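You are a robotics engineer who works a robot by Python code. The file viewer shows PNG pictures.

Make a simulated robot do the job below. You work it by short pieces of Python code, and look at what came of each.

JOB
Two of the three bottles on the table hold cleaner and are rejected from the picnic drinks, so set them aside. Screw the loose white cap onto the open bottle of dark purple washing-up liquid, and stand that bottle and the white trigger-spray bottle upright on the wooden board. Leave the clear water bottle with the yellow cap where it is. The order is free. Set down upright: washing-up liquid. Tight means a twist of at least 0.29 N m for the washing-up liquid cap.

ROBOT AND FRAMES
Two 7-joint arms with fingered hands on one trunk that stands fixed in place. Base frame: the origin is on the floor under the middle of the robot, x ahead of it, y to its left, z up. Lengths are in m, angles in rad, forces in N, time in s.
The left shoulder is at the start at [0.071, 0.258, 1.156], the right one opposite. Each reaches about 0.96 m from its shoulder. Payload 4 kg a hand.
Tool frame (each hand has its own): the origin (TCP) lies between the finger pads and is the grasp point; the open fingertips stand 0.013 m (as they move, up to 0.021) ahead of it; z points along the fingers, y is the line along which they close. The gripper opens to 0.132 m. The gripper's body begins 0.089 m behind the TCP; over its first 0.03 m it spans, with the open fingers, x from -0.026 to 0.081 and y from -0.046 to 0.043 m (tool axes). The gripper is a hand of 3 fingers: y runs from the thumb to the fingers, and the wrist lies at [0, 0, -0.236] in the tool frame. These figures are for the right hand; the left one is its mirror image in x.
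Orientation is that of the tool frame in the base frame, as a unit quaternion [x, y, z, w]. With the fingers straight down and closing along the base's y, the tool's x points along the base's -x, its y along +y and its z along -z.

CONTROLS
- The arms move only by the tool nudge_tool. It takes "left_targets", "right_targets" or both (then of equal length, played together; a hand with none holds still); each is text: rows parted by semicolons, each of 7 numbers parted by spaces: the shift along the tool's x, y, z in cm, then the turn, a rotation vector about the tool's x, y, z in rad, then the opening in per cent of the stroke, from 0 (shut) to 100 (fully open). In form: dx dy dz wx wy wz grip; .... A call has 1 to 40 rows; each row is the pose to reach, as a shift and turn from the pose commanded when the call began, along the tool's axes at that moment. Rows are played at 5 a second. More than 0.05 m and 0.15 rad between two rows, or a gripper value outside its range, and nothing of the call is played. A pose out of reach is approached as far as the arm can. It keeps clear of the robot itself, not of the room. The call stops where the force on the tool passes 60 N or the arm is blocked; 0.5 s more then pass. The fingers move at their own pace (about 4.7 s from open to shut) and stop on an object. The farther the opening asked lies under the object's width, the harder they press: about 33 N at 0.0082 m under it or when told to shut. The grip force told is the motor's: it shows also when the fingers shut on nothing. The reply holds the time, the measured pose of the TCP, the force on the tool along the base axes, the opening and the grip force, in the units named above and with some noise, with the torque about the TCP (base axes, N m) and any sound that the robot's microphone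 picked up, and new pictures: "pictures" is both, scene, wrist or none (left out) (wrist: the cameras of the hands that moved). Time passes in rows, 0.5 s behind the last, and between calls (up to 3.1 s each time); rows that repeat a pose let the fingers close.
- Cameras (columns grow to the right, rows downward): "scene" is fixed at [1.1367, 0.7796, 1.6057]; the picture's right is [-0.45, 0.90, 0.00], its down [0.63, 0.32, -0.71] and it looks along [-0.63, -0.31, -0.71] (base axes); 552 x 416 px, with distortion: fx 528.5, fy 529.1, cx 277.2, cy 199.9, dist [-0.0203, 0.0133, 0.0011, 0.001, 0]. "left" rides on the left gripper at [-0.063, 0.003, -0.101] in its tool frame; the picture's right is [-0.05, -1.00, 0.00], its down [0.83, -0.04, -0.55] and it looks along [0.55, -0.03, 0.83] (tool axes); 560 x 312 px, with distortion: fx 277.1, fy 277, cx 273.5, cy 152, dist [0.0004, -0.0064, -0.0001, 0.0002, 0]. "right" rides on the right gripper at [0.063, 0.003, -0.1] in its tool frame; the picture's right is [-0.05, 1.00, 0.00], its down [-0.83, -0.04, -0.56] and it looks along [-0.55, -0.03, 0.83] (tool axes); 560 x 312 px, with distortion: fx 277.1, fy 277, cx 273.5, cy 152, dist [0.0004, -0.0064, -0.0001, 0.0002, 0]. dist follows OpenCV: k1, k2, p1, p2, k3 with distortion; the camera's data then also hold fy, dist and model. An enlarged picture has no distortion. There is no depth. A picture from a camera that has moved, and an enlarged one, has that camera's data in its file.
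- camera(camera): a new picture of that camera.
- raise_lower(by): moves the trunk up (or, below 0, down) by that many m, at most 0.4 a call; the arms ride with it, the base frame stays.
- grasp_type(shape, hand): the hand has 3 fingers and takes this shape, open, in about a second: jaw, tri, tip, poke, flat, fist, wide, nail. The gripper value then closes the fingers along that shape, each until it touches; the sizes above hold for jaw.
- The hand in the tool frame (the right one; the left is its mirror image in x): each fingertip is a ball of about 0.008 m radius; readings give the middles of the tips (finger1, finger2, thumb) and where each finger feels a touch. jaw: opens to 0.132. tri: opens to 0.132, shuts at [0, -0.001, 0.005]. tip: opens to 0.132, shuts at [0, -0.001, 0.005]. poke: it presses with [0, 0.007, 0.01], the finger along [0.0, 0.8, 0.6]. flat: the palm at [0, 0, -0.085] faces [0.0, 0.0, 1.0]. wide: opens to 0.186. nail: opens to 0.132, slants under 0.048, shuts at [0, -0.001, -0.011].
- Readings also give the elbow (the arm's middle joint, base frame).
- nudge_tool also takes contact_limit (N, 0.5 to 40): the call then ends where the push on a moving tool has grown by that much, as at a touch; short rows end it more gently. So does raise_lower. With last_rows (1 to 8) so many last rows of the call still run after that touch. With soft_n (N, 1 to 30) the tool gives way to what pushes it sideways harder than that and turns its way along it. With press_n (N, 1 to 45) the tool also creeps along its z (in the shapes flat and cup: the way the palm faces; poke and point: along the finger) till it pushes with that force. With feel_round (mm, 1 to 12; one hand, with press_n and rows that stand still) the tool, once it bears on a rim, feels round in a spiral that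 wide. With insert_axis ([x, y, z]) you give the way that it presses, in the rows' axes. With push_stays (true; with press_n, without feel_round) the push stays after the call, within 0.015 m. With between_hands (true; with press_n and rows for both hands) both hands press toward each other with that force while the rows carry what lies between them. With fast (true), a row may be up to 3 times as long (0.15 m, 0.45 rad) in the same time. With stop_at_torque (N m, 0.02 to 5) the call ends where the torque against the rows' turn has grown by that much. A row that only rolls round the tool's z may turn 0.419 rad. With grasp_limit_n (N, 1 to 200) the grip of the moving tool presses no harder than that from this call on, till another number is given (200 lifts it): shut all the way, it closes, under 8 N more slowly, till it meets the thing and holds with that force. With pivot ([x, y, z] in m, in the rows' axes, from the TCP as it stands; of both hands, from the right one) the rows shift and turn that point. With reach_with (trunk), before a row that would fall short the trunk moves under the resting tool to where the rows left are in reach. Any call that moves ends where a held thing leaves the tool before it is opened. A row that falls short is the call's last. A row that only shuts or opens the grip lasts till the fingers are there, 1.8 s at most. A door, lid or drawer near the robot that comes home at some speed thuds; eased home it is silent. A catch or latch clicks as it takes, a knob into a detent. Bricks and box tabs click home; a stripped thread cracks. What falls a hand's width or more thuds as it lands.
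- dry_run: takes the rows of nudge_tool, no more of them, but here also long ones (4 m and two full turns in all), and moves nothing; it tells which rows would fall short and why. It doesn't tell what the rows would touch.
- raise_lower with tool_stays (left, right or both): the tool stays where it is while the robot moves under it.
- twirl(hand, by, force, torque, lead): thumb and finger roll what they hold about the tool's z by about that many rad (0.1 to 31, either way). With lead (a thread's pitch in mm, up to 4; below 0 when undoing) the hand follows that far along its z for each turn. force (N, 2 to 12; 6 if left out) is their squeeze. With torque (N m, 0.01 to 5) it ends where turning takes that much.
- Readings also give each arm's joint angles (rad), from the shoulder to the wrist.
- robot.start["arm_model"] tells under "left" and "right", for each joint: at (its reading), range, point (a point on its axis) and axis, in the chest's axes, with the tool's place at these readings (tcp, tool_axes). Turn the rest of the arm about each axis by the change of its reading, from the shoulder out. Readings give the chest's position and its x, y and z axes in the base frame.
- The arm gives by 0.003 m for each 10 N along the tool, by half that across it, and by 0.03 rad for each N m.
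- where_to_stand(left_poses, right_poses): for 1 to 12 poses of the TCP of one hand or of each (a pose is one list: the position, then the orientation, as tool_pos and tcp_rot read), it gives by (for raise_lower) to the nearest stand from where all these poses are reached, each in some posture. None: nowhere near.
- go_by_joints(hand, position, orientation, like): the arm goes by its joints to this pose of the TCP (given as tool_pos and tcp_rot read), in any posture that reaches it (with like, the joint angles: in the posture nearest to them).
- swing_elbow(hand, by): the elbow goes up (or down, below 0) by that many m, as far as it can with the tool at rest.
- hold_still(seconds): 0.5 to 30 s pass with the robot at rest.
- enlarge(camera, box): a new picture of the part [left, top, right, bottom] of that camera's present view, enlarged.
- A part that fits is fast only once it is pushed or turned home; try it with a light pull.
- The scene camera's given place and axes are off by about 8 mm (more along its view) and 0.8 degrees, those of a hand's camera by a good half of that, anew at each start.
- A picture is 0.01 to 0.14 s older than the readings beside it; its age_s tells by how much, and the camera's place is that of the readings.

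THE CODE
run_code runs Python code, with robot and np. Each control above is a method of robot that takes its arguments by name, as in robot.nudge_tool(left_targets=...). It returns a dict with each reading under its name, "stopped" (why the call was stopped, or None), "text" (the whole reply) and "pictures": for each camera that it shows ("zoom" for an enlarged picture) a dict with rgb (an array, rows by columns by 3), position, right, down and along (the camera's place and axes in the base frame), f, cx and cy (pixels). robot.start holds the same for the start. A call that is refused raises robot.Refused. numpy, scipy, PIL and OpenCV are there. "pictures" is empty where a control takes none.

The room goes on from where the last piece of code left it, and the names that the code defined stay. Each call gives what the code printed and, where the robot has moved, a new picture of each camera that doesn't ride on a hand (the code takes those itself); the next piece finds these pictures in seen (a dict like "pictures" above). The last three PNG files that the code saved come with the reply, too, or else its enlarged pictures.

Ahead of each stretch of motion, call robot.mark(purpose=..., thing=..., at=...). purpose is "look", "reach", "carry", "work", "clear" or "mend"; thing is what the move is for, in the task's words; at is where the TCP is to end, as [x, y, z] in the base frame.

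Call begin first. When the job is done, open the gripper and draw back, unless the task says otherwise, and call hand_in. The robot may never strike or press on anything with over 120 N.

Request:
begin()

```text
The code runs in /workdir/runs/start0.
time: 0.0
left_tool_pos: [0.347, 0.5244, 1.118]
left_tcp_rot: [-0.001, 1.0, -0.001, -0.001]
left_ft_force: [0.0, -0.1, -0.5]
left_torque: [0.0, -0.04, 0.01]
left_grip_width: 0.132
left_grip_force: 0.1
left_shape: jaw
left_fingertips: [[-0.0114, 0.0738, 0.005], [0.0122, 0.0738, 0.006], [0.0001, -0.0751, 0.0034]]
left_joint angles: [0.822, 2.281, -0.569, 1.894, -0.988, 1.566, -1.663]
left_elbow: [-0.0316, 0.5259, 1.3404]
right_tool_pos: [0.4863, 0.0643, 1.1133]
right_tcp_rot: [0.0, 1.0, -0.001, 0.0]
right_ft_force: [-0.9, 0.0, -0.6]
right_torque: [-0.02, -0.01, 0.01]
right_grip_width: 0.132
right_grip_force: 0.2
right_shape: jaw
right_fingertips: [[0.012, 0.0738, 0.005], [-0.0112, 0.0749, 0.0052], [0.0002, -0.0749, 0.004]]
right_joint angles: [1.916, 0.187, -1.225, 1.742, 1.799, -1.908, 0.051]
right_elbow: [0.4028, -0.2952, 1.2229]
trunk travel left (down, up): [-0.193, 0.268]
chest position: [0.0358, 0.0036, 1.1635]
chest axes: [[0.9824, 0.0, -0.1869], [-0.0004, 1.0, -0.0021], [0.1869, 0.0021, 0.9824]]
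at 0 s; pictures: scene
```

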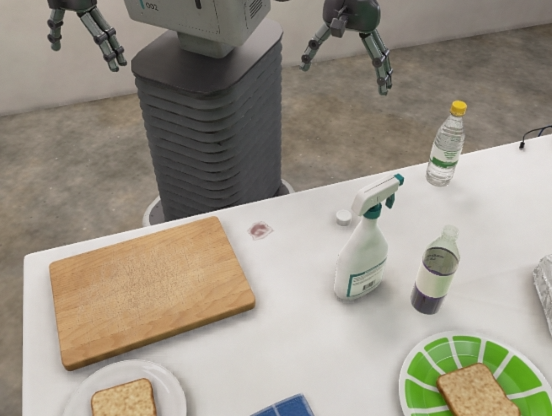

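```python
import json
from PIL import Image
s=robot.start
for k,v in s.items():
    if k not in('pictures','text'): print(k,v)
print({k:(v if k!='rgb' else v.shape) for k,v in s['pictures']['scene'].items()})
def save(p,name,sc=1):
    im=Image.fromarray(np.asarray(p['rgb']).astype(np.uint8))
    if sc!=1: im=im.resize((int(im.width*sc),int(im.height*sc)),Image.LANCZOS)
    im.save(name)
r=robot.camera(camera='left'); L0=r['pictures']['left']; save(L0,'l.png',2)
r=robot.camera(camera='right'); R0=r['pictures']['right']; save(R0,'r.png',2)
r=robot.camera(camera='scene'); S0=r['pictures']['scene']; save(S0,'s.png',2)
for p in (L0,R0): print({k:(v if k!='rgb' else v.shape) for k,v in p.items()})
```

```text
stopped None
time 0.0
left_tool_pos [0.347, 0.5244, 1.118]
left_tcp_rot [-0.001, 1.0, -0.001, -0.001]
left_ft_force [0.0, -0.1, -0.5]
left_torque [0.0, -0.04, 0.01]
left_grip_width 0.132
left_grip_force 0.1
left_shape jaw
left_fingertips [[-0.0114, 0.0738, 0.005], [0.0122, 0.0738, 0.006], [0.0001, -0.0751, 0.0034]]
left_joint angles [0.822, 2.281, -0.569, 1.894, -0.988, 1.566, -1.663]
left_elbow [-0.0316, 0.5259, 1.3404]
right_tool_pos [0.4863, 0.0643, 1.1133]
right_tcp_rot [0.0, 1.0, -0.001, 0.0]
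right_ft_force [-0.9, 0.0, -0.6]
right_torque [-0.02, -0.01, 0.01]
right_grip_width 0.132
right_grip_force 0.2
right_shape jaw
right_fingertips [[0.012, 0.0738, 0.005], [-0.0112, 0.0749, 0.0052], [0.0002, -0.0749, 0.004]]
right_joint angles [1.916, 0.187, -1.225, 1.742, 1.799, -1.908, 0.051]
right_elbow [0.4028, -0.2952, 1.2229]
trunk travel left (down, up) [-0.193, 0.268]
chest position [0.0358, 0.0036, 1.1635]
chest axes [[0.9824, 0.0, -0.1869], [-0.0004, 1.0, -0.0021], [0.1869, 0.0021, 0.9824]]
arm_model {'left': {'at': [0.82275, 2.28097, -0.56985, 1.89455, -0.98733, 1.56556, -1.66278], 'range': [[-1.15192, 2.96706], [-0.40143, 2.56563], [-2.56563, 2.56563], [0.03491, 2.51327], [-2.86234, 2.86234], [-2.00713, 2.00713], [-3.00197, 3.00197]], 'point': [[0.036, 0.1822, 0.0008], [0.036, 0.2558, 0.0009], [-0.0129, 0.3329, 0.0461], [-0.0995, 0.524, 0.1623], [0.0115, 0.5611, 0.2009], [0.2653, 0.5196, 0.2483], [0.2757, 0.5198, 0.1943]], 'axis': [[0.0004, -1.0, -0.0021], [0.6778, -0.0012, 0.7352], [0.4797, -0.7571, -0.4435], [0.1035, 0.5507, -0.8283], [-0.9787, -0.0923, -0.1836], [-0.0912, 0.9957, -0.0145], [-0.1893, -0.0031, 0.9819]], 'slides': [False, False, False, False, False, False, False], 'tcp': [0.31, 0.5203, 0.0163], 'tool_axes': [[-0.9819, -0.0005, -0.1893], [-0.0011, 1.0, 0.0029], [0.1893, 0.0031, -0.9819]]}, 'right': {'at': [1.91585, 0.18588, -1.22435, 1.74184, 1.79996, -1.9073, 0.05079], 'range': [[-1.15192, 2.96706], [-0.40143, 2.56563], [-2.56563, 2.56563], [0.03491, 2.51327], [-2.86234, 2.86234], [-2.00713, 2.00713], [-3.00197, 3.00197]], 'point': [[0.0361, -0.1871, 0.0], [0.0362, -0.2606, -0.0002], [0.1303, -0.2795, 0.034], [0.3514, -0.2944, 0.1256], [0.3672, -0.183, 0.1759], [0.403, 0.0588, 0.2687], [0.4134, 0.059, 0.2147]], 'axis': [[0.0004, -1.0, -0.0021],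 [0.3413, 0.0021, -0.94], [0.9238, -0.1852, 0.335], [-0.3799, -0.3356, 0.862], [-0.1107, 0.9417, 0.3178], [0.9807, 0.0516, 0.1888], [0.1889, 0.0031, -0.982]], 'slides': [False, False, False, False, False, False, False], 'tcp': [0.4476, 0.0596, 0.0366], 'tool_axes': [[-0.982, -0.0009, -0.1889], [-0.0014, 1.0, 0.0029], [0.1889, 0.0031, -0.982]]}}
{'position': array([1.1367, 0.7796, 1.6057]), 'right': array([-0.4455,  0.8953,  0.    ]), 'down': array([ 0.634 ,  0.3155, -0.7061]), 'along': array([-0.6322, -0.3146, -0.7081]), 'f': 528.5, 'cx': 277.2, 'cy': 199.9, 'fy': 529.1, 'dist': array([-0.0203,  0.0133,  0.0011,  0.001 ,  0.    ]), 'model': 'radial', 'age_s': 0.125, 'rgb': (416, 552, 3)}
{'position': array([0.4077, 0.5284, 1.2176]), 'right': array([ 0.0515, -0.9987,  0.0021]), 'down': array([-0.8306, -0.0417,  0.5554]), 'along': array([-0.5545, -0.0303, -0.8316]), 'f': 277.1, 'cx': 273.5, 'cy': 152.0, 'fy': 277.0, 'dist': array([ 0.0004, -0.0064, -0.0001,  0.0002,  0.    ]), 'model': 'radial', 'age_s': 0.112, 'rgb': (312, 560, 3)}
{'position': array([0.4228, 0.0664, 1.2142]), 'right': array([ 0.0507,  0.9987, -0.0025]), 'down': array([ 0.8308, -0.0407,  0.5551]), 'along': array([ 0.5543, -0.0302, -0.8317]), 'f': 277.1, 'cx': 273.5, 'cy': 152.0, 'fy': 277.0, 'dist': array([ 0.0004, -0.0064, -0.0001,  0.0002,  0.    ]), 'model': 'radial', 'age_s': 0.115, 'rgb': (312, 560, 3)}
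at 0 s; pictures: l.png, r.png, s.png
```

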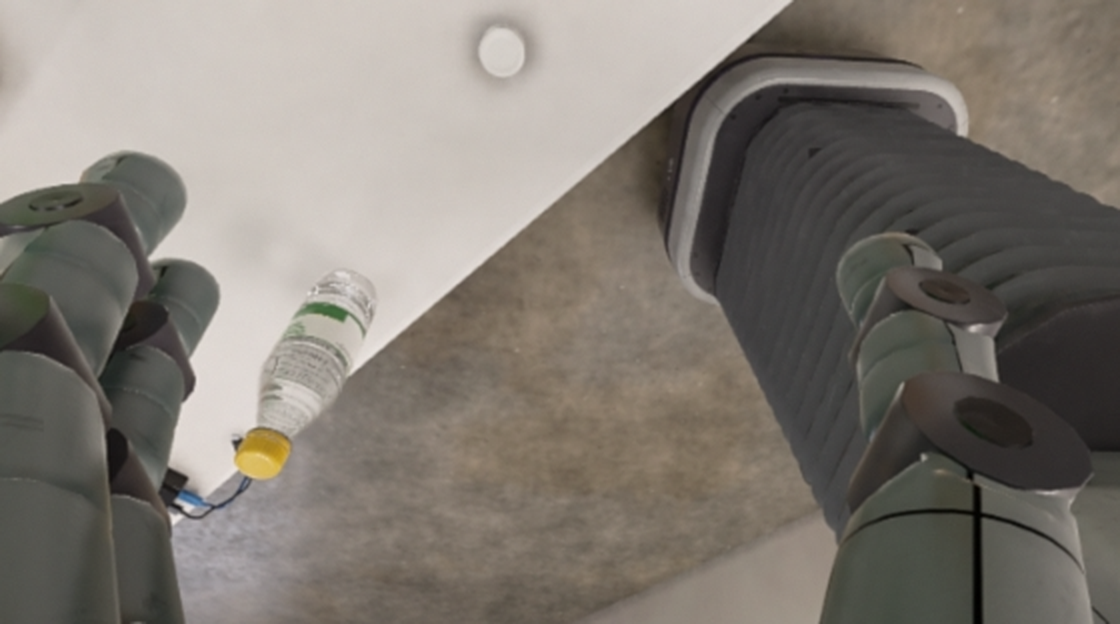

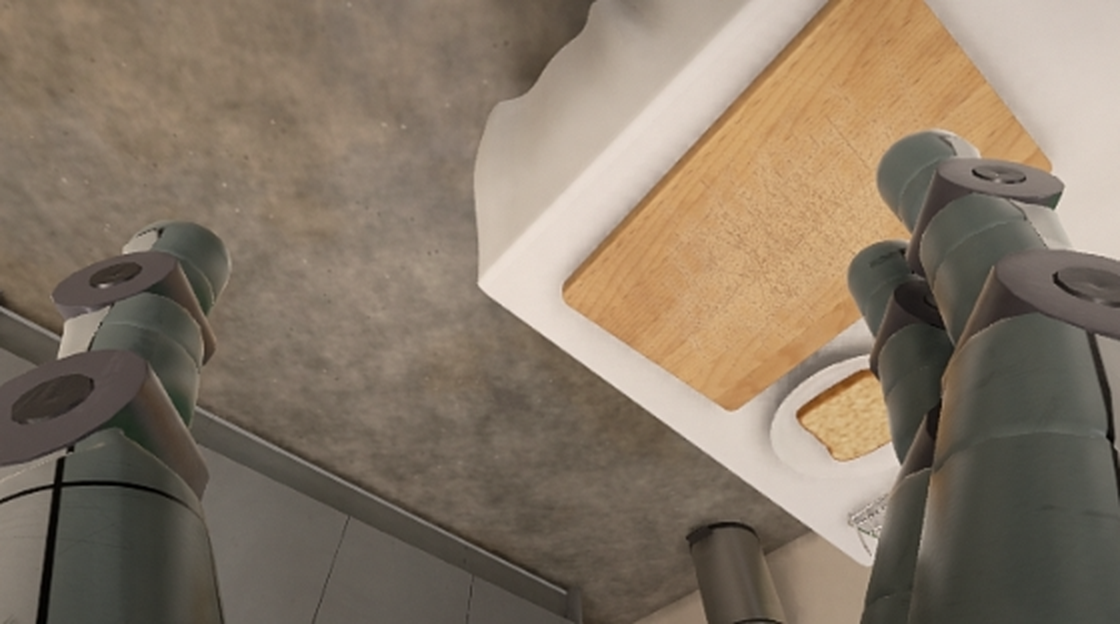

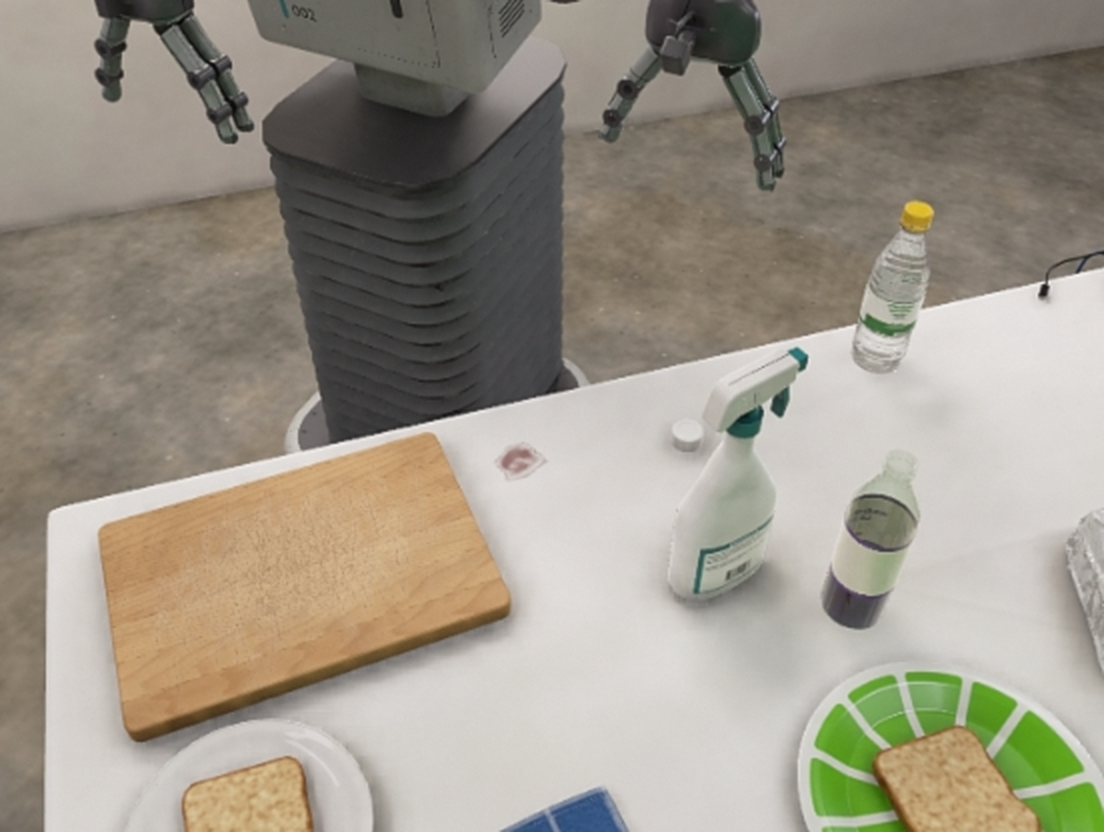

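```python
import cv2
from scipy.spatial.transform import Rotation as Rot
def ray(p,u,v):
    fx=p['f']; fy=p.get('fy',fx)
    K=np.array([[fx,0,p['cx']],[0,fy,p['cy']],[0,0,1.]])
    d=p.get('dist'); 
    d=np.zeros(5) if d is None else np.array(d,float)
    x,y=cv2.undistortPoints(np.array([[[u,v]]],float),K,d)[0,0]
    w=np.array(p['right'])*x+np.array(p['down'])*y+np.array(p['along'])
    return np.array(p['position'],float),w/np.linalg.norm(w)
def proj(p,X):
    X=np.atleast_2d(np.array(X,float))-np.array(p['position'])
    M=np.array([p['right'],p['down'],p['along']]); c=X@M.T
    fx=p['f']; fy=p.get('fy',fx)
    K=np.array([[fx,0,p['cx']],[0,fy,p['cy']],[0,0,1.]])
    d=p.get('dist'); d=np.zeros(5) if d is None else np.array(d,float)
    return cv2.projectPoints(c,np.zeros(3),np.zeros(3),K,d)[0][:,0]
def onz(p,u,v,z):
    o,w=ray(p,u,v); return o+w*(z-o[2])/w[2]
def tri(*rs):
    A=np.zeros((3,3));b=np.zeros(3)
    for o,w in rs:
        P=np.eye(3)-np.outer(w,w);A+=P;b+=P@o
    X=np.linalg.solve(A,b)
    return X,[np.linalg.norm(np.cross(X-o,w)) for o,w in rs]
np.set_printoptions(precision=4,suppress=True)
h=lambda a:(a+0.5)/2-0.5
print('cap',tri(ray(S0,h(687),h(429)),ray(L0,h(501),h(53))))
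print('ycap',tri(ray(S0,h(919),h(209)),ray(L0,h(260),h(460))))
print('board c1',tri(ray(S0,h(99),h(525)),ray(R0,h(561),h(297))))
print('board c2',tri(ray(S0,h(128),h(735)),ray(R0,h(731),h(413))))
print('board c3',tri(ray(S0,h(513),h(598)),ray(R0,h(1057),h(170))))
print('table c',tri(ray(S0,h(48),h(511)),ray(R0,h(478),h(286))))
Z={}
for n,b in (('bot',[385,210,495,320]),('spray',[305,165,445,310]),('cap',[315,190,375,245])):
    r=robot.enlarge(camera='scene',box=b); Z[n]=r['pictures']['zoom']; save(Z[n],n+'.png')
    print({k:(v if k!='rgb' else v.shape) for k,v in Z[n].items()})
```

```text
cap (array([0.33  , 0.5538, 0.7352]), [np.float64(0.00752965431490718), np.float64(0.00752965431490721)])
ycap (array([0.0989, 0.7099, 0.9489]), [np.float64(0.009733631050783497), np.float64(0.009733631050783328)])
board c1 (array([0.7356, 0.0586, 0.7398]), [np.float64(0.006476873468498703), np.float64(0.006476873468498717)])
board c2 (array([0.903 , 0.252 , 0.7458]), [np.float64(0.005898058322305718), np.float64(0.005898058322305646)])
board c3 (array([0.6212, 0.4889, 0.7501]), [np.float64(0.011349399905582536), np.float64(0.011349399905582553)])
table c (array([ 0.7342, -0.029 ,  0.7123]), [np.float64(0.00535009698633167), np.float64(0.005350096986331691)])
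{'position': array([1.1367, 0.7796, 1.6057]), 'right': array([-0.4455,  0.8953,  0.    ]), 'down': array([ 0.634 ,  0.3155, -0.7061]), 'along': array([-0.6322, -0.3146, -0.7081]), 'f': 2002.4, 'cx': -341.7, 'cy': -38.2, 'age_s': 0.125, 'rgb': (417, 552, 3)}
{'position': array([1.1367, 0.7796, 1.6057]), 'right': array([-0.4455,  0.8953,  0.    ]), 'down': array([ 0.634 ,  0.3155, -0.7061]), 'along': array([-0.6322, -0.3146, -0.7081]), 'f': 1520.7, 'cx': -5.7, 'cy': 100.5, 'age_s': 0.125, 'rgb': (417, 552, 3)}
{'position': array([1.1367, 0.7796, 1.6057]), 'right': array([-0.4455,  0.8953,  0.    ]), 'down': array([ 0.634 ,  0.3155, -0.7061]), 'along': array([-0.6322, -0.3146, -0.7081]), 'f': 4017.0, 'cx': -239.2, 'cy': 75.0, 'age_s': 0.125, 'rgb': (417, 552, 3)}
at 0 s; pictures: bot.png, spray.png, cap.png
```

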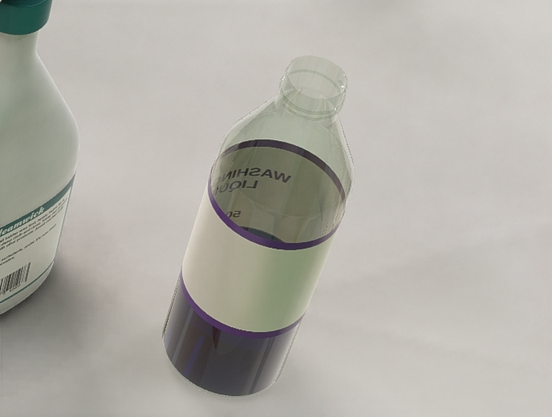

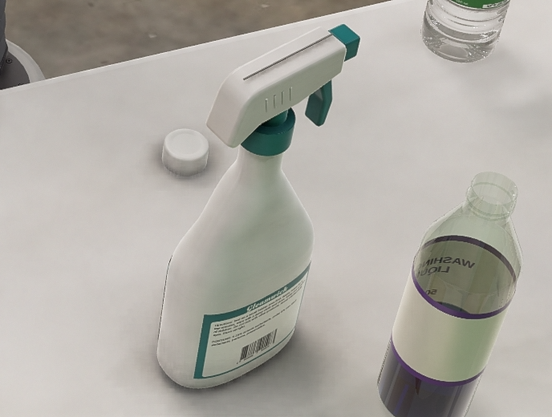

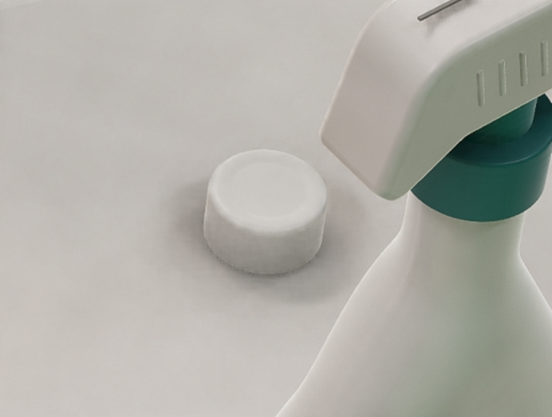

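```python
from PIL import ImageDraw
def zoom(cam,b,n=None,sc=2):
    p=robot.enlarge(camera=cam,box=b)['pictures']['zoom']
    if n: Z[n]=p; save(p,n+'.png',sc)
    return p
def overlay(p,pts,name,sc=2,col=(255,0,0),r=2):
    im=Image.fromarray(np.asarray(p['rgb']).astype(np.uint8)); im=im.resize((im.width*sc,im.height*sc),Image.LANCZOS)
    d=ImageDraw.Draw(im)
    for u,v in proj(p,pts):
        u=(u+.5)*sc-.5; v=(v+.5)*sc-.5
        d.ellipse([u-r,v-r,u+r,v+r],fill=col)
    im.save(name)
def tips(s,hand):
    return np.array(s[hand+'_tool_pos'])+Rot.from_quat(s[hand+'_tcp_rot']).apply(s[hand+'_fingertips'])
p=zoom('scene',[285,15,405,105],'lh'); overlay(p,tips(s,'left'),'lh.png'); print(proj(p,tips(s,'left'))*2)
p=zoom('scene',[30,0,150,90],'rh'); overlay(p,tips(s,'right'),'rh.png'); print(proj(p,tips(s,'right'))*2)
p=zoom('scene',[10,195,270,390],'board')
```

```text
[[923.3455 608.4819]
 [961.8686 551.3119]
 [214.3268 386.4304]]
[[885.0654 494.5302]
 [816.8585 549.9004]
 [280.8041 353.8561]]
at 0 s; pictures: lh.png, rh.png, board.png
```

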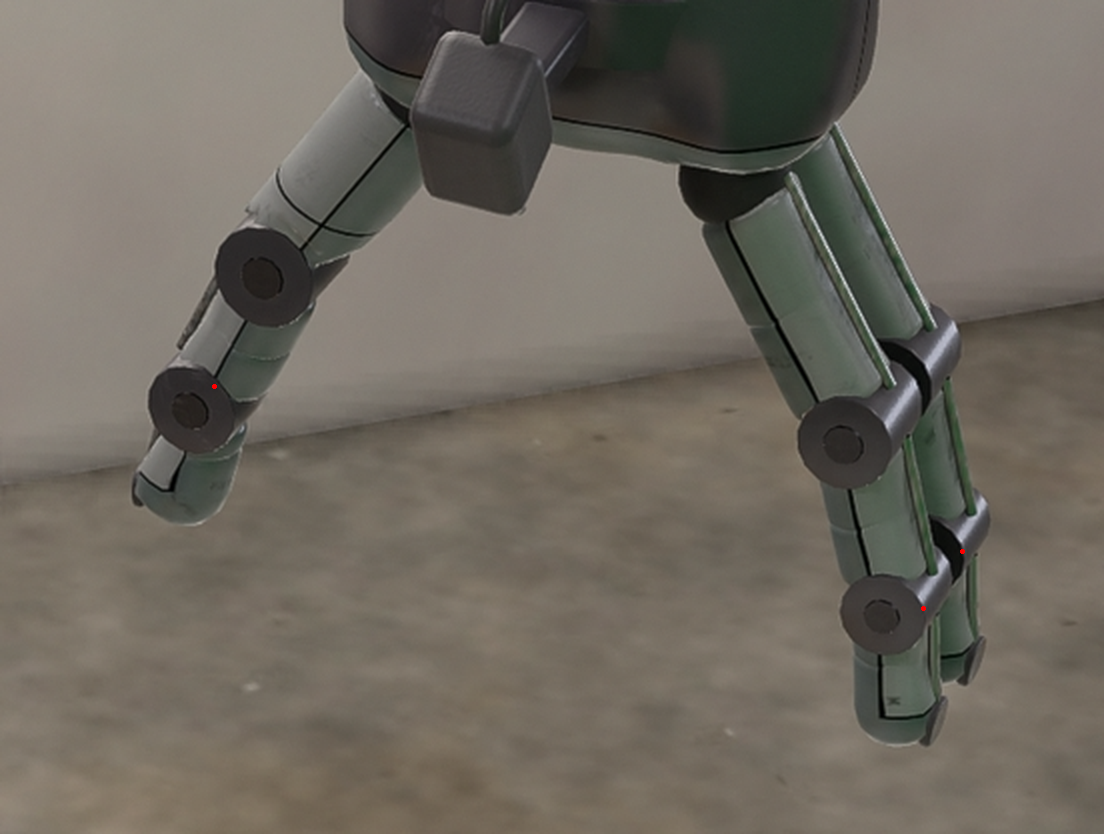

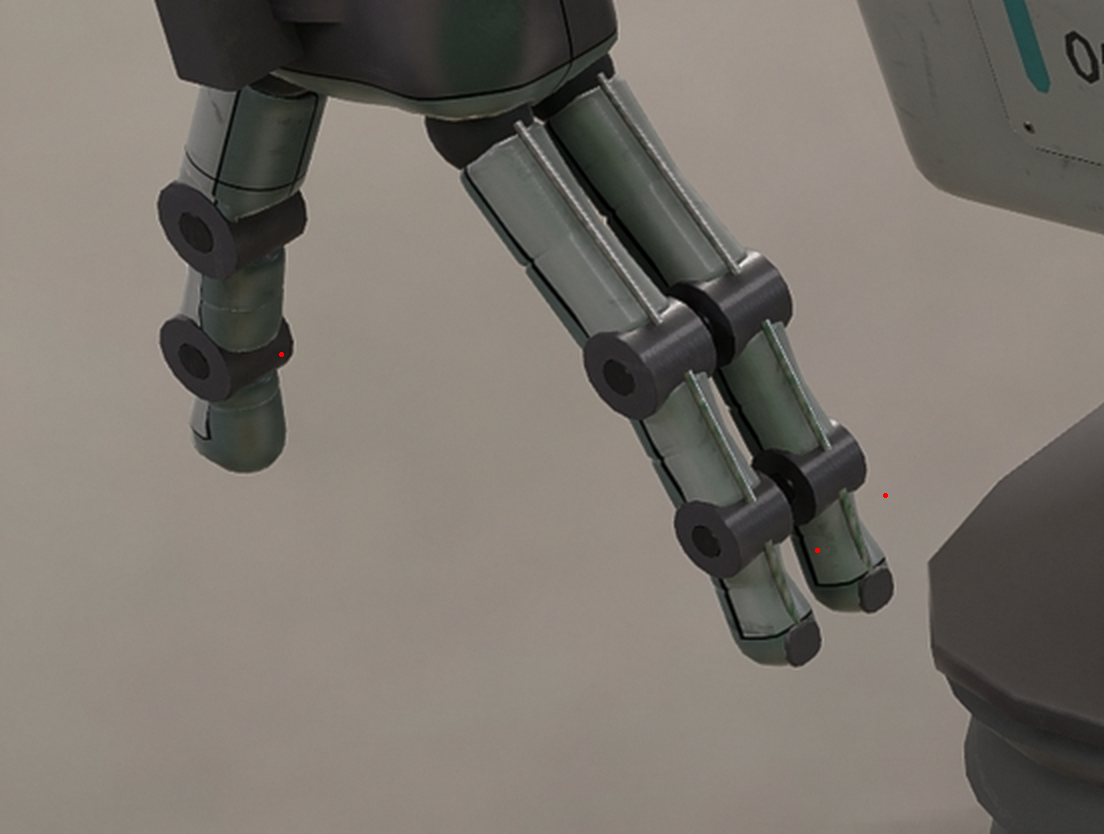

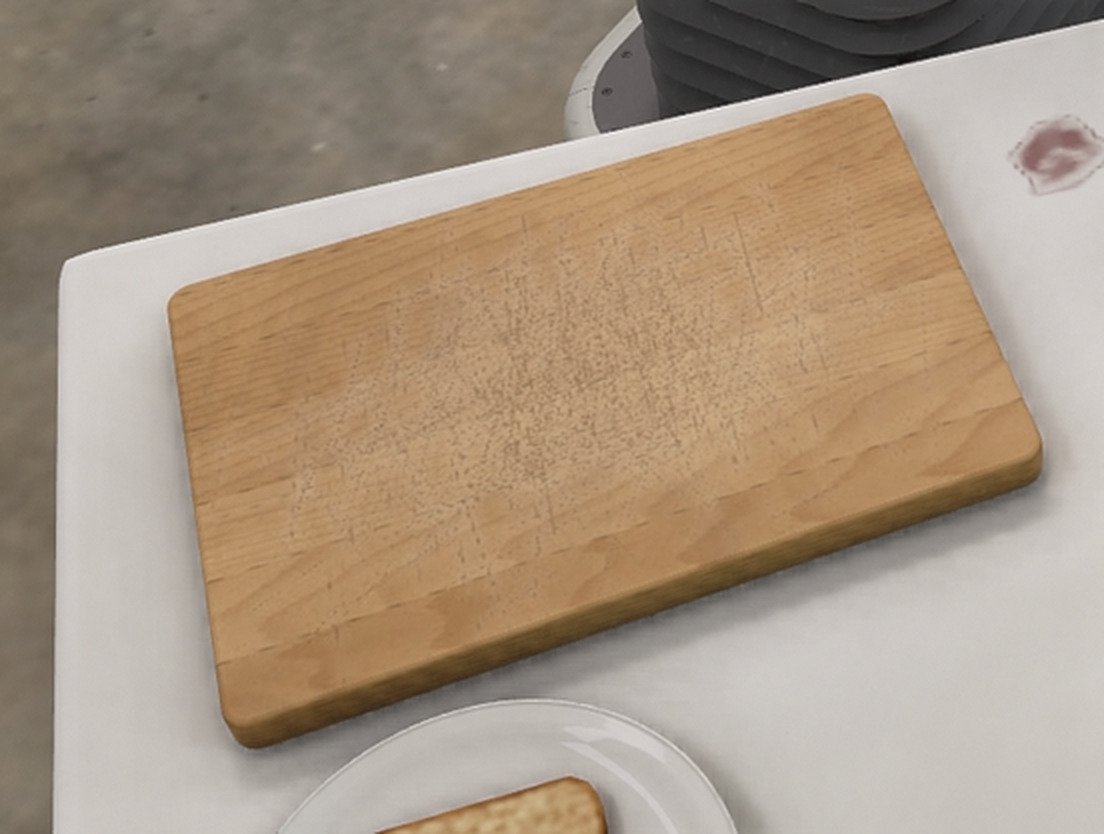

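```python
p=zoom('left',[200,0,300,56],'lcap')
p=zoom('left',[60,125,320,270],'lwater')
p=zoom('right',[230,70,540,245],'rboard')
```

```text
at 0 s; pictures: lcap.png, lwater.png, rboard.png
```

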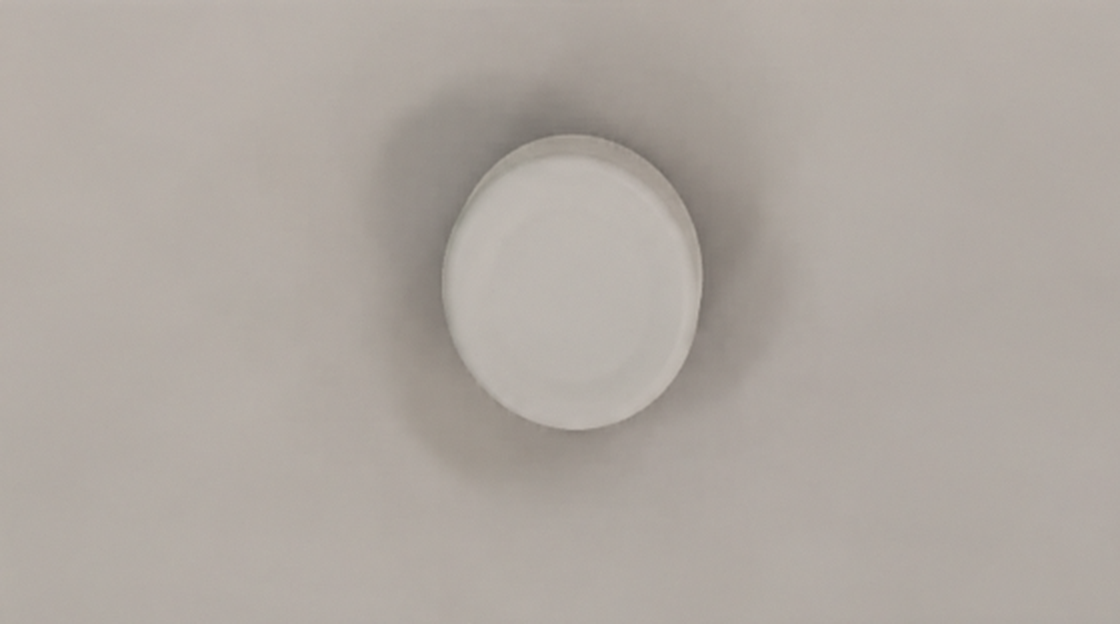

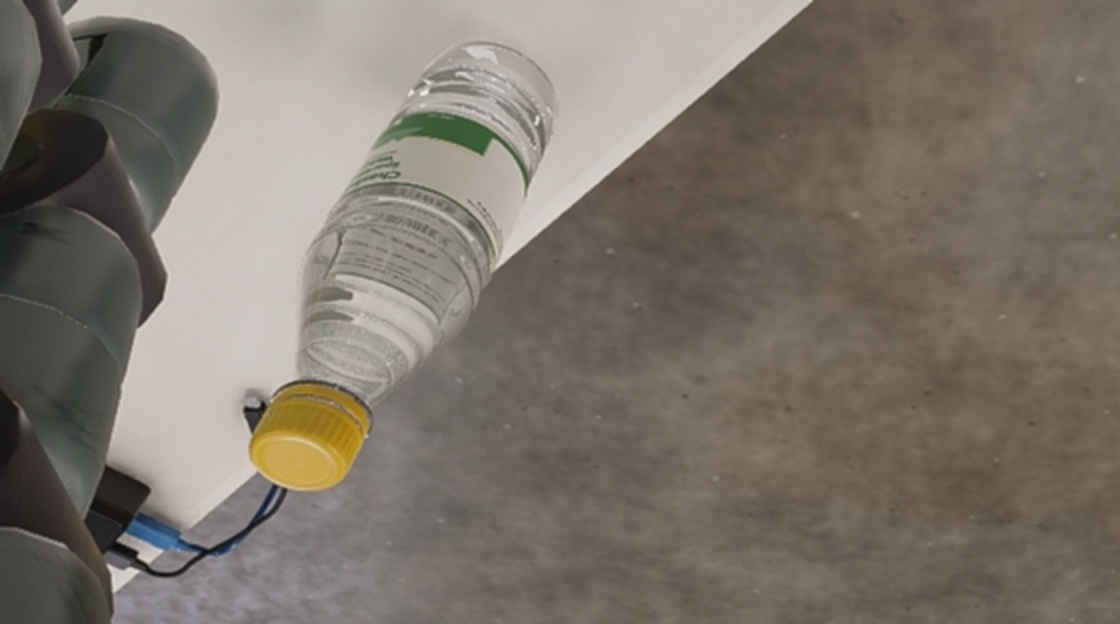

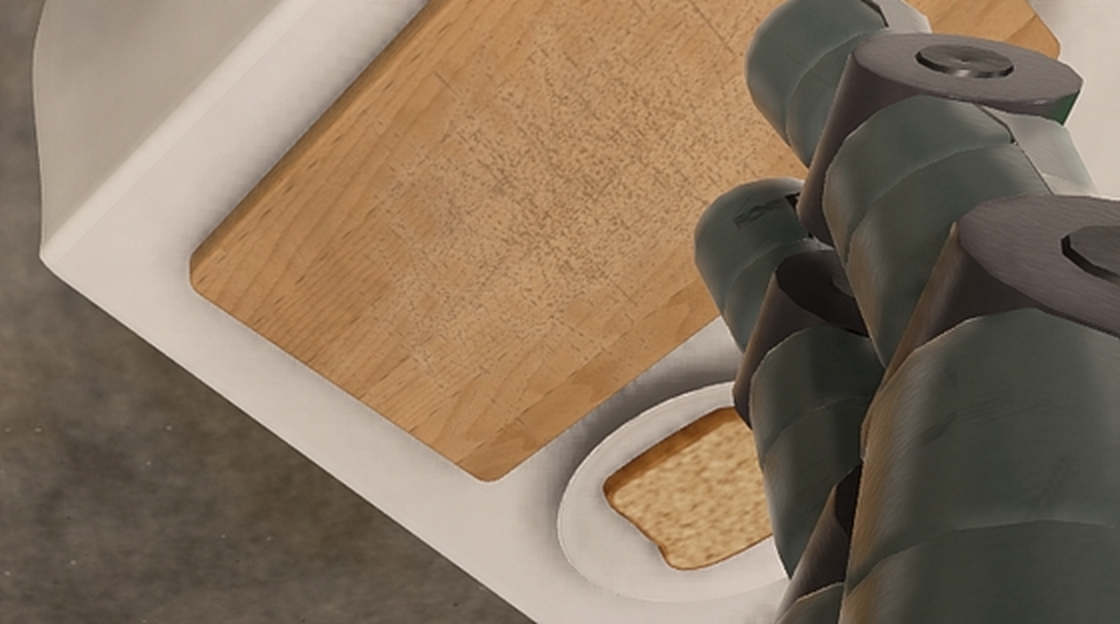

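```python
p=zoom('scene',[412,90,552,195],'swater')
p=zoom('scene',[50,310,190,416],'stoast')
p=zoom('scene',[420,215,480,260],'neck')
```

```text
at 0 s; pictures: swater.png, stoast.png, neck.png
```

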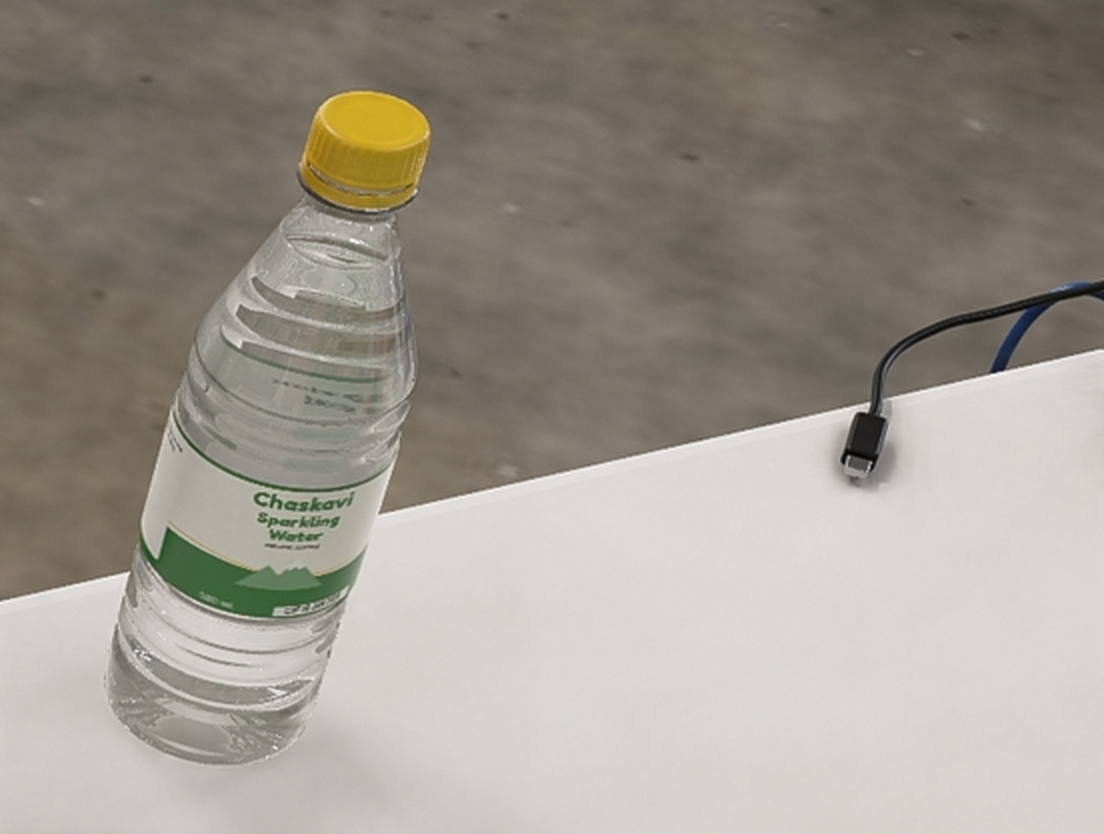

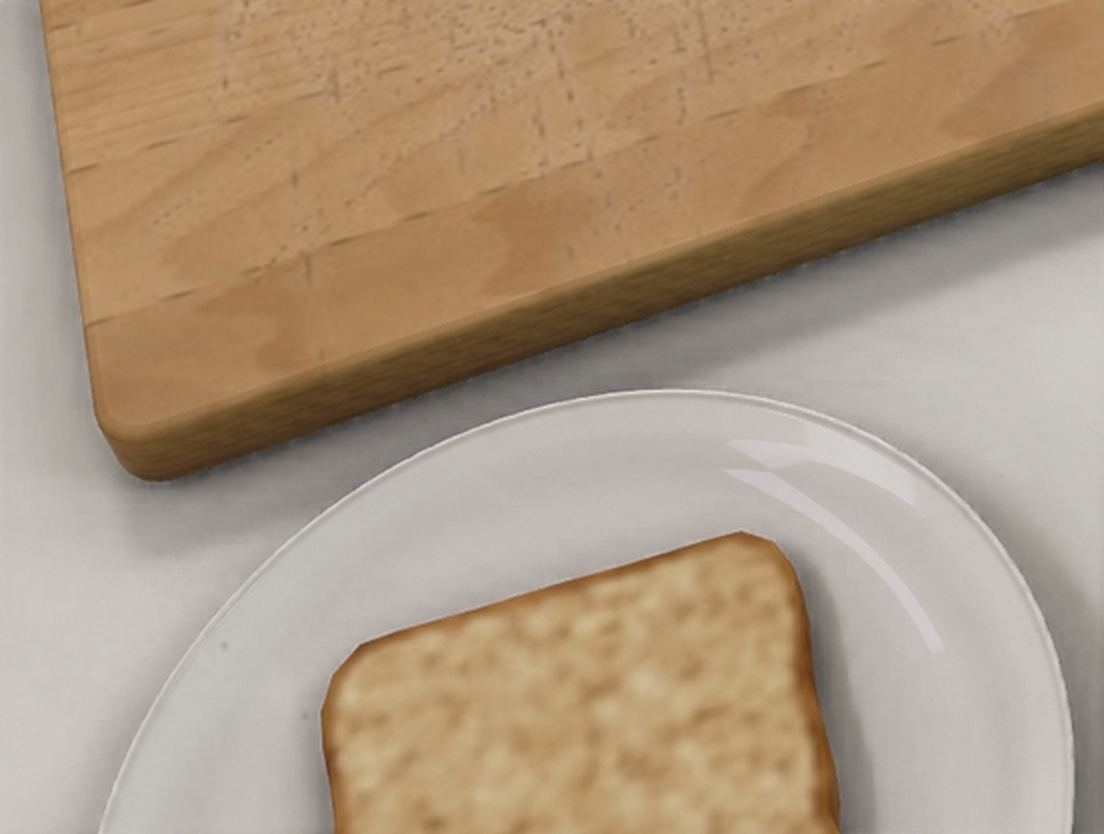

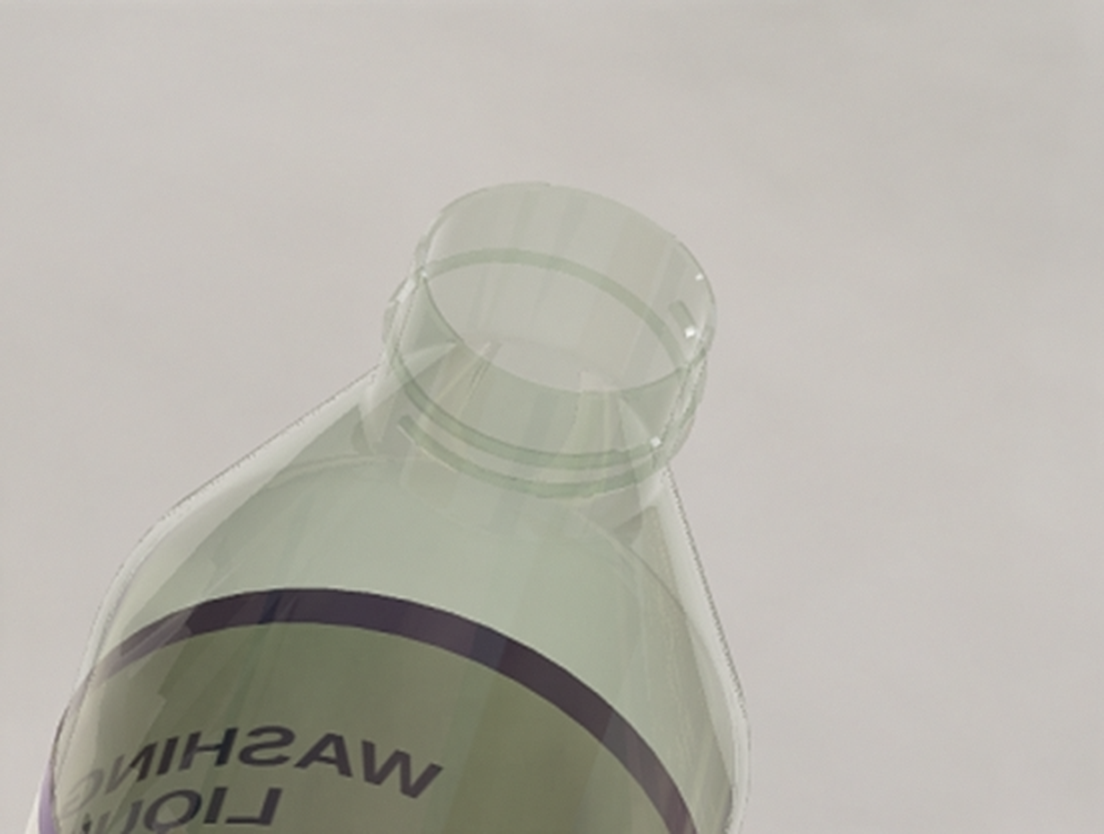

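```python
from scipy.optimize import least_squares
CAL={'scene':np.zeros(6),'left':np.zeros(6),'right':np.zeros(6)}
def cor(p,cam,c=None):
    c=CAL[cam] if c is None else c
    M=np.array([p['right'],p['down'],p['along']]).T
    M2=M@Rot.from_rotvec(c[:3]).as_matrix()
    q=dict(p); q['position']=np.array(p['position'])+M@c[3:]; q['right'],q['down'],q['along']=M2.T
    return q
# obs: (cam,pic,u,v (2x px), point name or xyz, sigma m)
lt=tips(s,'left'); rt=tips(s,'right')
OBS=[('scene',Z['lh'],897,702,lt[0],.0012),('scene',Z['lh'],937,643,lt[1],.0012),('scene',Z['lh'],189,479,lt[2],.0012),
('scene',Z['rh'],846,568,rt[0],.0012),('scene',Z['rh'],775,622,rt[1],.0012),('scene',Z['rh'],241,428,rt[2],.0012),
('left',L0,134,200,lt[0],.0015),('left',L0,180,296,lt[1],.0015),('left',L0,886,278,lt[2],.0015),
('right',R0,928,180,rt[0],.0015),('right',R0,890,279,rt[1],.0015),('right',R0,181,266,rt[2],.0015),
('scene',Z['cap'],532.5,376.5,'cap',.0007),('left',Z['lcap'],570,294,'cap',.0007),
('scene',Z['swater'],373,121,'ycap',.001),('left',Z['lwater'],297,461,'ycap',.001),
('scene',Z['swater'],857,467,'plug',.0015),('left',Z['lwater'],253,402,'plug',.002),
('scene',Z['swater'],166,526,'lab',.001),('left',Z['lwater'],483,156,'lab',.001),
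('scene',Z['board'],172,294,'c1',.0015),('right',Z['rboard'],194,282,'c1',.0015),
('scene',Z['board'],231,722,'c2',.0015),('right',Z['rboard'],489,481,'c2',.0015),
('scene',Z['board'],1037,452,'c3',.0015),('right',Z['rboard'],1059,52,'c3',.002),
('scene',Z['board'],65,262,'tc',.003),('right',Z['rboard'],43,260,'tc',.003),
('scene',Z['stoast'],340,665,'toast',.002),('right',Z['rboard'],612,492,'toast',.002),
('scene',Z['board'],879,96,'c4',.0015)]
def bundle(OBS,extra=None,show=True):
    names=sorted({o[4] for o in OBS if isinstance(o[4],str)})
    x0=[np.zeros(18)]
    for n in names:
        rs=[ray(o[1],h(o[2]),h(o[3])) for o in OBS if isinstance(o[4],str) and o[4]==n]
        x0.append(tri(*rs)[0] if len(rs)>1 else rs[0][0]+rs[0][1]*1.1)
    cams=['scene','left','right']
    def f(x):
        P={n:x[18+3*i:21+3*i] for i,n in enumerate(names)}
        res=[]
        for cam,p,u,v,n,sg in OBS:
            i=cams.index(cam); q=cor(p,cam,x[6*i:6*i+6]); o,w=ray(q,h(u),h(v))
            X=P[n] if isinstance(n,str) else n
            e=(X-o)-w*((X-o)@w); res+=list(e/sg)
        res+=list(x[0:3]/0.012)+list(x[3:6]/[.006,.006,.01])
        for i in (1,2): res+=list(x[6*i:6*i+3]/0.007)+list(x[6*i+3:6*i+6]/.0035)
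        res+=[(P['c1'][2]-P['c2'][2])/.001,(P['c1'][2]-P['c3'][2])/.001,(P['c1'][2]-P['c4'][2])/.001]
        if extra: res+=extra(P)
        return np.array(res)
    r=least_squares(f,np.concatenate(x0),diff_step=None,jac='3-point',x_scale=0.01)
    C=np.linalg.inv(r.jac.T@r.jac); sd=np.sqrt(np.diag(C))
    for i,c in enumerate(cams): CAL[c]=r.x[6*i:6*i+6]; print(c,CAL[c],sd[6*i:6*i+6])
    P={n:r.x[18+3*i:21+3*i] for i,n in enumerate(names)}
    for i,n in enumerate(names): print(n,P[n],sd[18+3*i:21+3*i])
    print('res',np.round(np.linalg.norm(r.fun[:3*len(OBS)].reshape(-1,3),axis=1),1))
    return P
P=bundle(OBS)
```

```text
scene [ 0.0143  0.0051 -0.0052  0.0023 -0.0046  0.0087] [0.0045 0.0041 0.0021 0.0043 0.0042 0.0026]
left [-0.0029  0.0018  0.0027  0.0053  0.0008  0.0059] [0.0051 0.0053 0.0055 0.0014 0.0011 0.0014]
right [-0.0015 -0.0003  0.0018  0.0023  0.0049  0.0078] [0.0052 0.0049 0.0046 0.0013 0.0011 0.0014]
c1 [0.7256 0.0691 0.7616] [0.002  0.0024 0.0029]
c2 [0.8839 0.2503 0.7618] [0.0022 0.0024 0.003 ]
c3 [0.6179 0.4819 0.7614] [0.0024 0.0019 0.0029]
c4 [0.4594 0.3025 0.7616] [0.0033 0.0025 0.0031]
cap [0.327  0.5509 0.7611] [0.0025 0.0013 0.0033]
lab [0.1139 0.6837 0.8223] [0.0048 0.0019 0.0045]
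plug [-0.1228  0.8718  0.7441] [0.0104 0.0042 0.0077]
tc [ 0.7222 -0.0154  0.7364] [0.0029 0.0036 0.0048]
toast [0.9018 0.3306 0.7591] [0.0025 0.0027 0.0041]
ycap [0.0898 0.7062 0.9574] [0.0048 0.0019 0.0034]
res [0.1 0.3 0.9 0.4 0.7 0.5 1.  0.4 0.6 0.7 0.4 1.  0.  0.  0.  0.  0.  0.
 0.2 0.2 0.2 0.2 0.5 0.6 0.5 0.6 0.2 0.2 0.3 0.3 0. ]
at 0 s; pictures: none, as the robot has not moved
```

```python
p=zoom('scene',[375,218,507,318],'bot')
p=zoom('scene',[320,168,420,243],'sphead')
p=zoom('scene',[310,228,416,308],'spbase')
```

```text
at 0 s; pictures: bot.png, sphead.png, spbase.png
```

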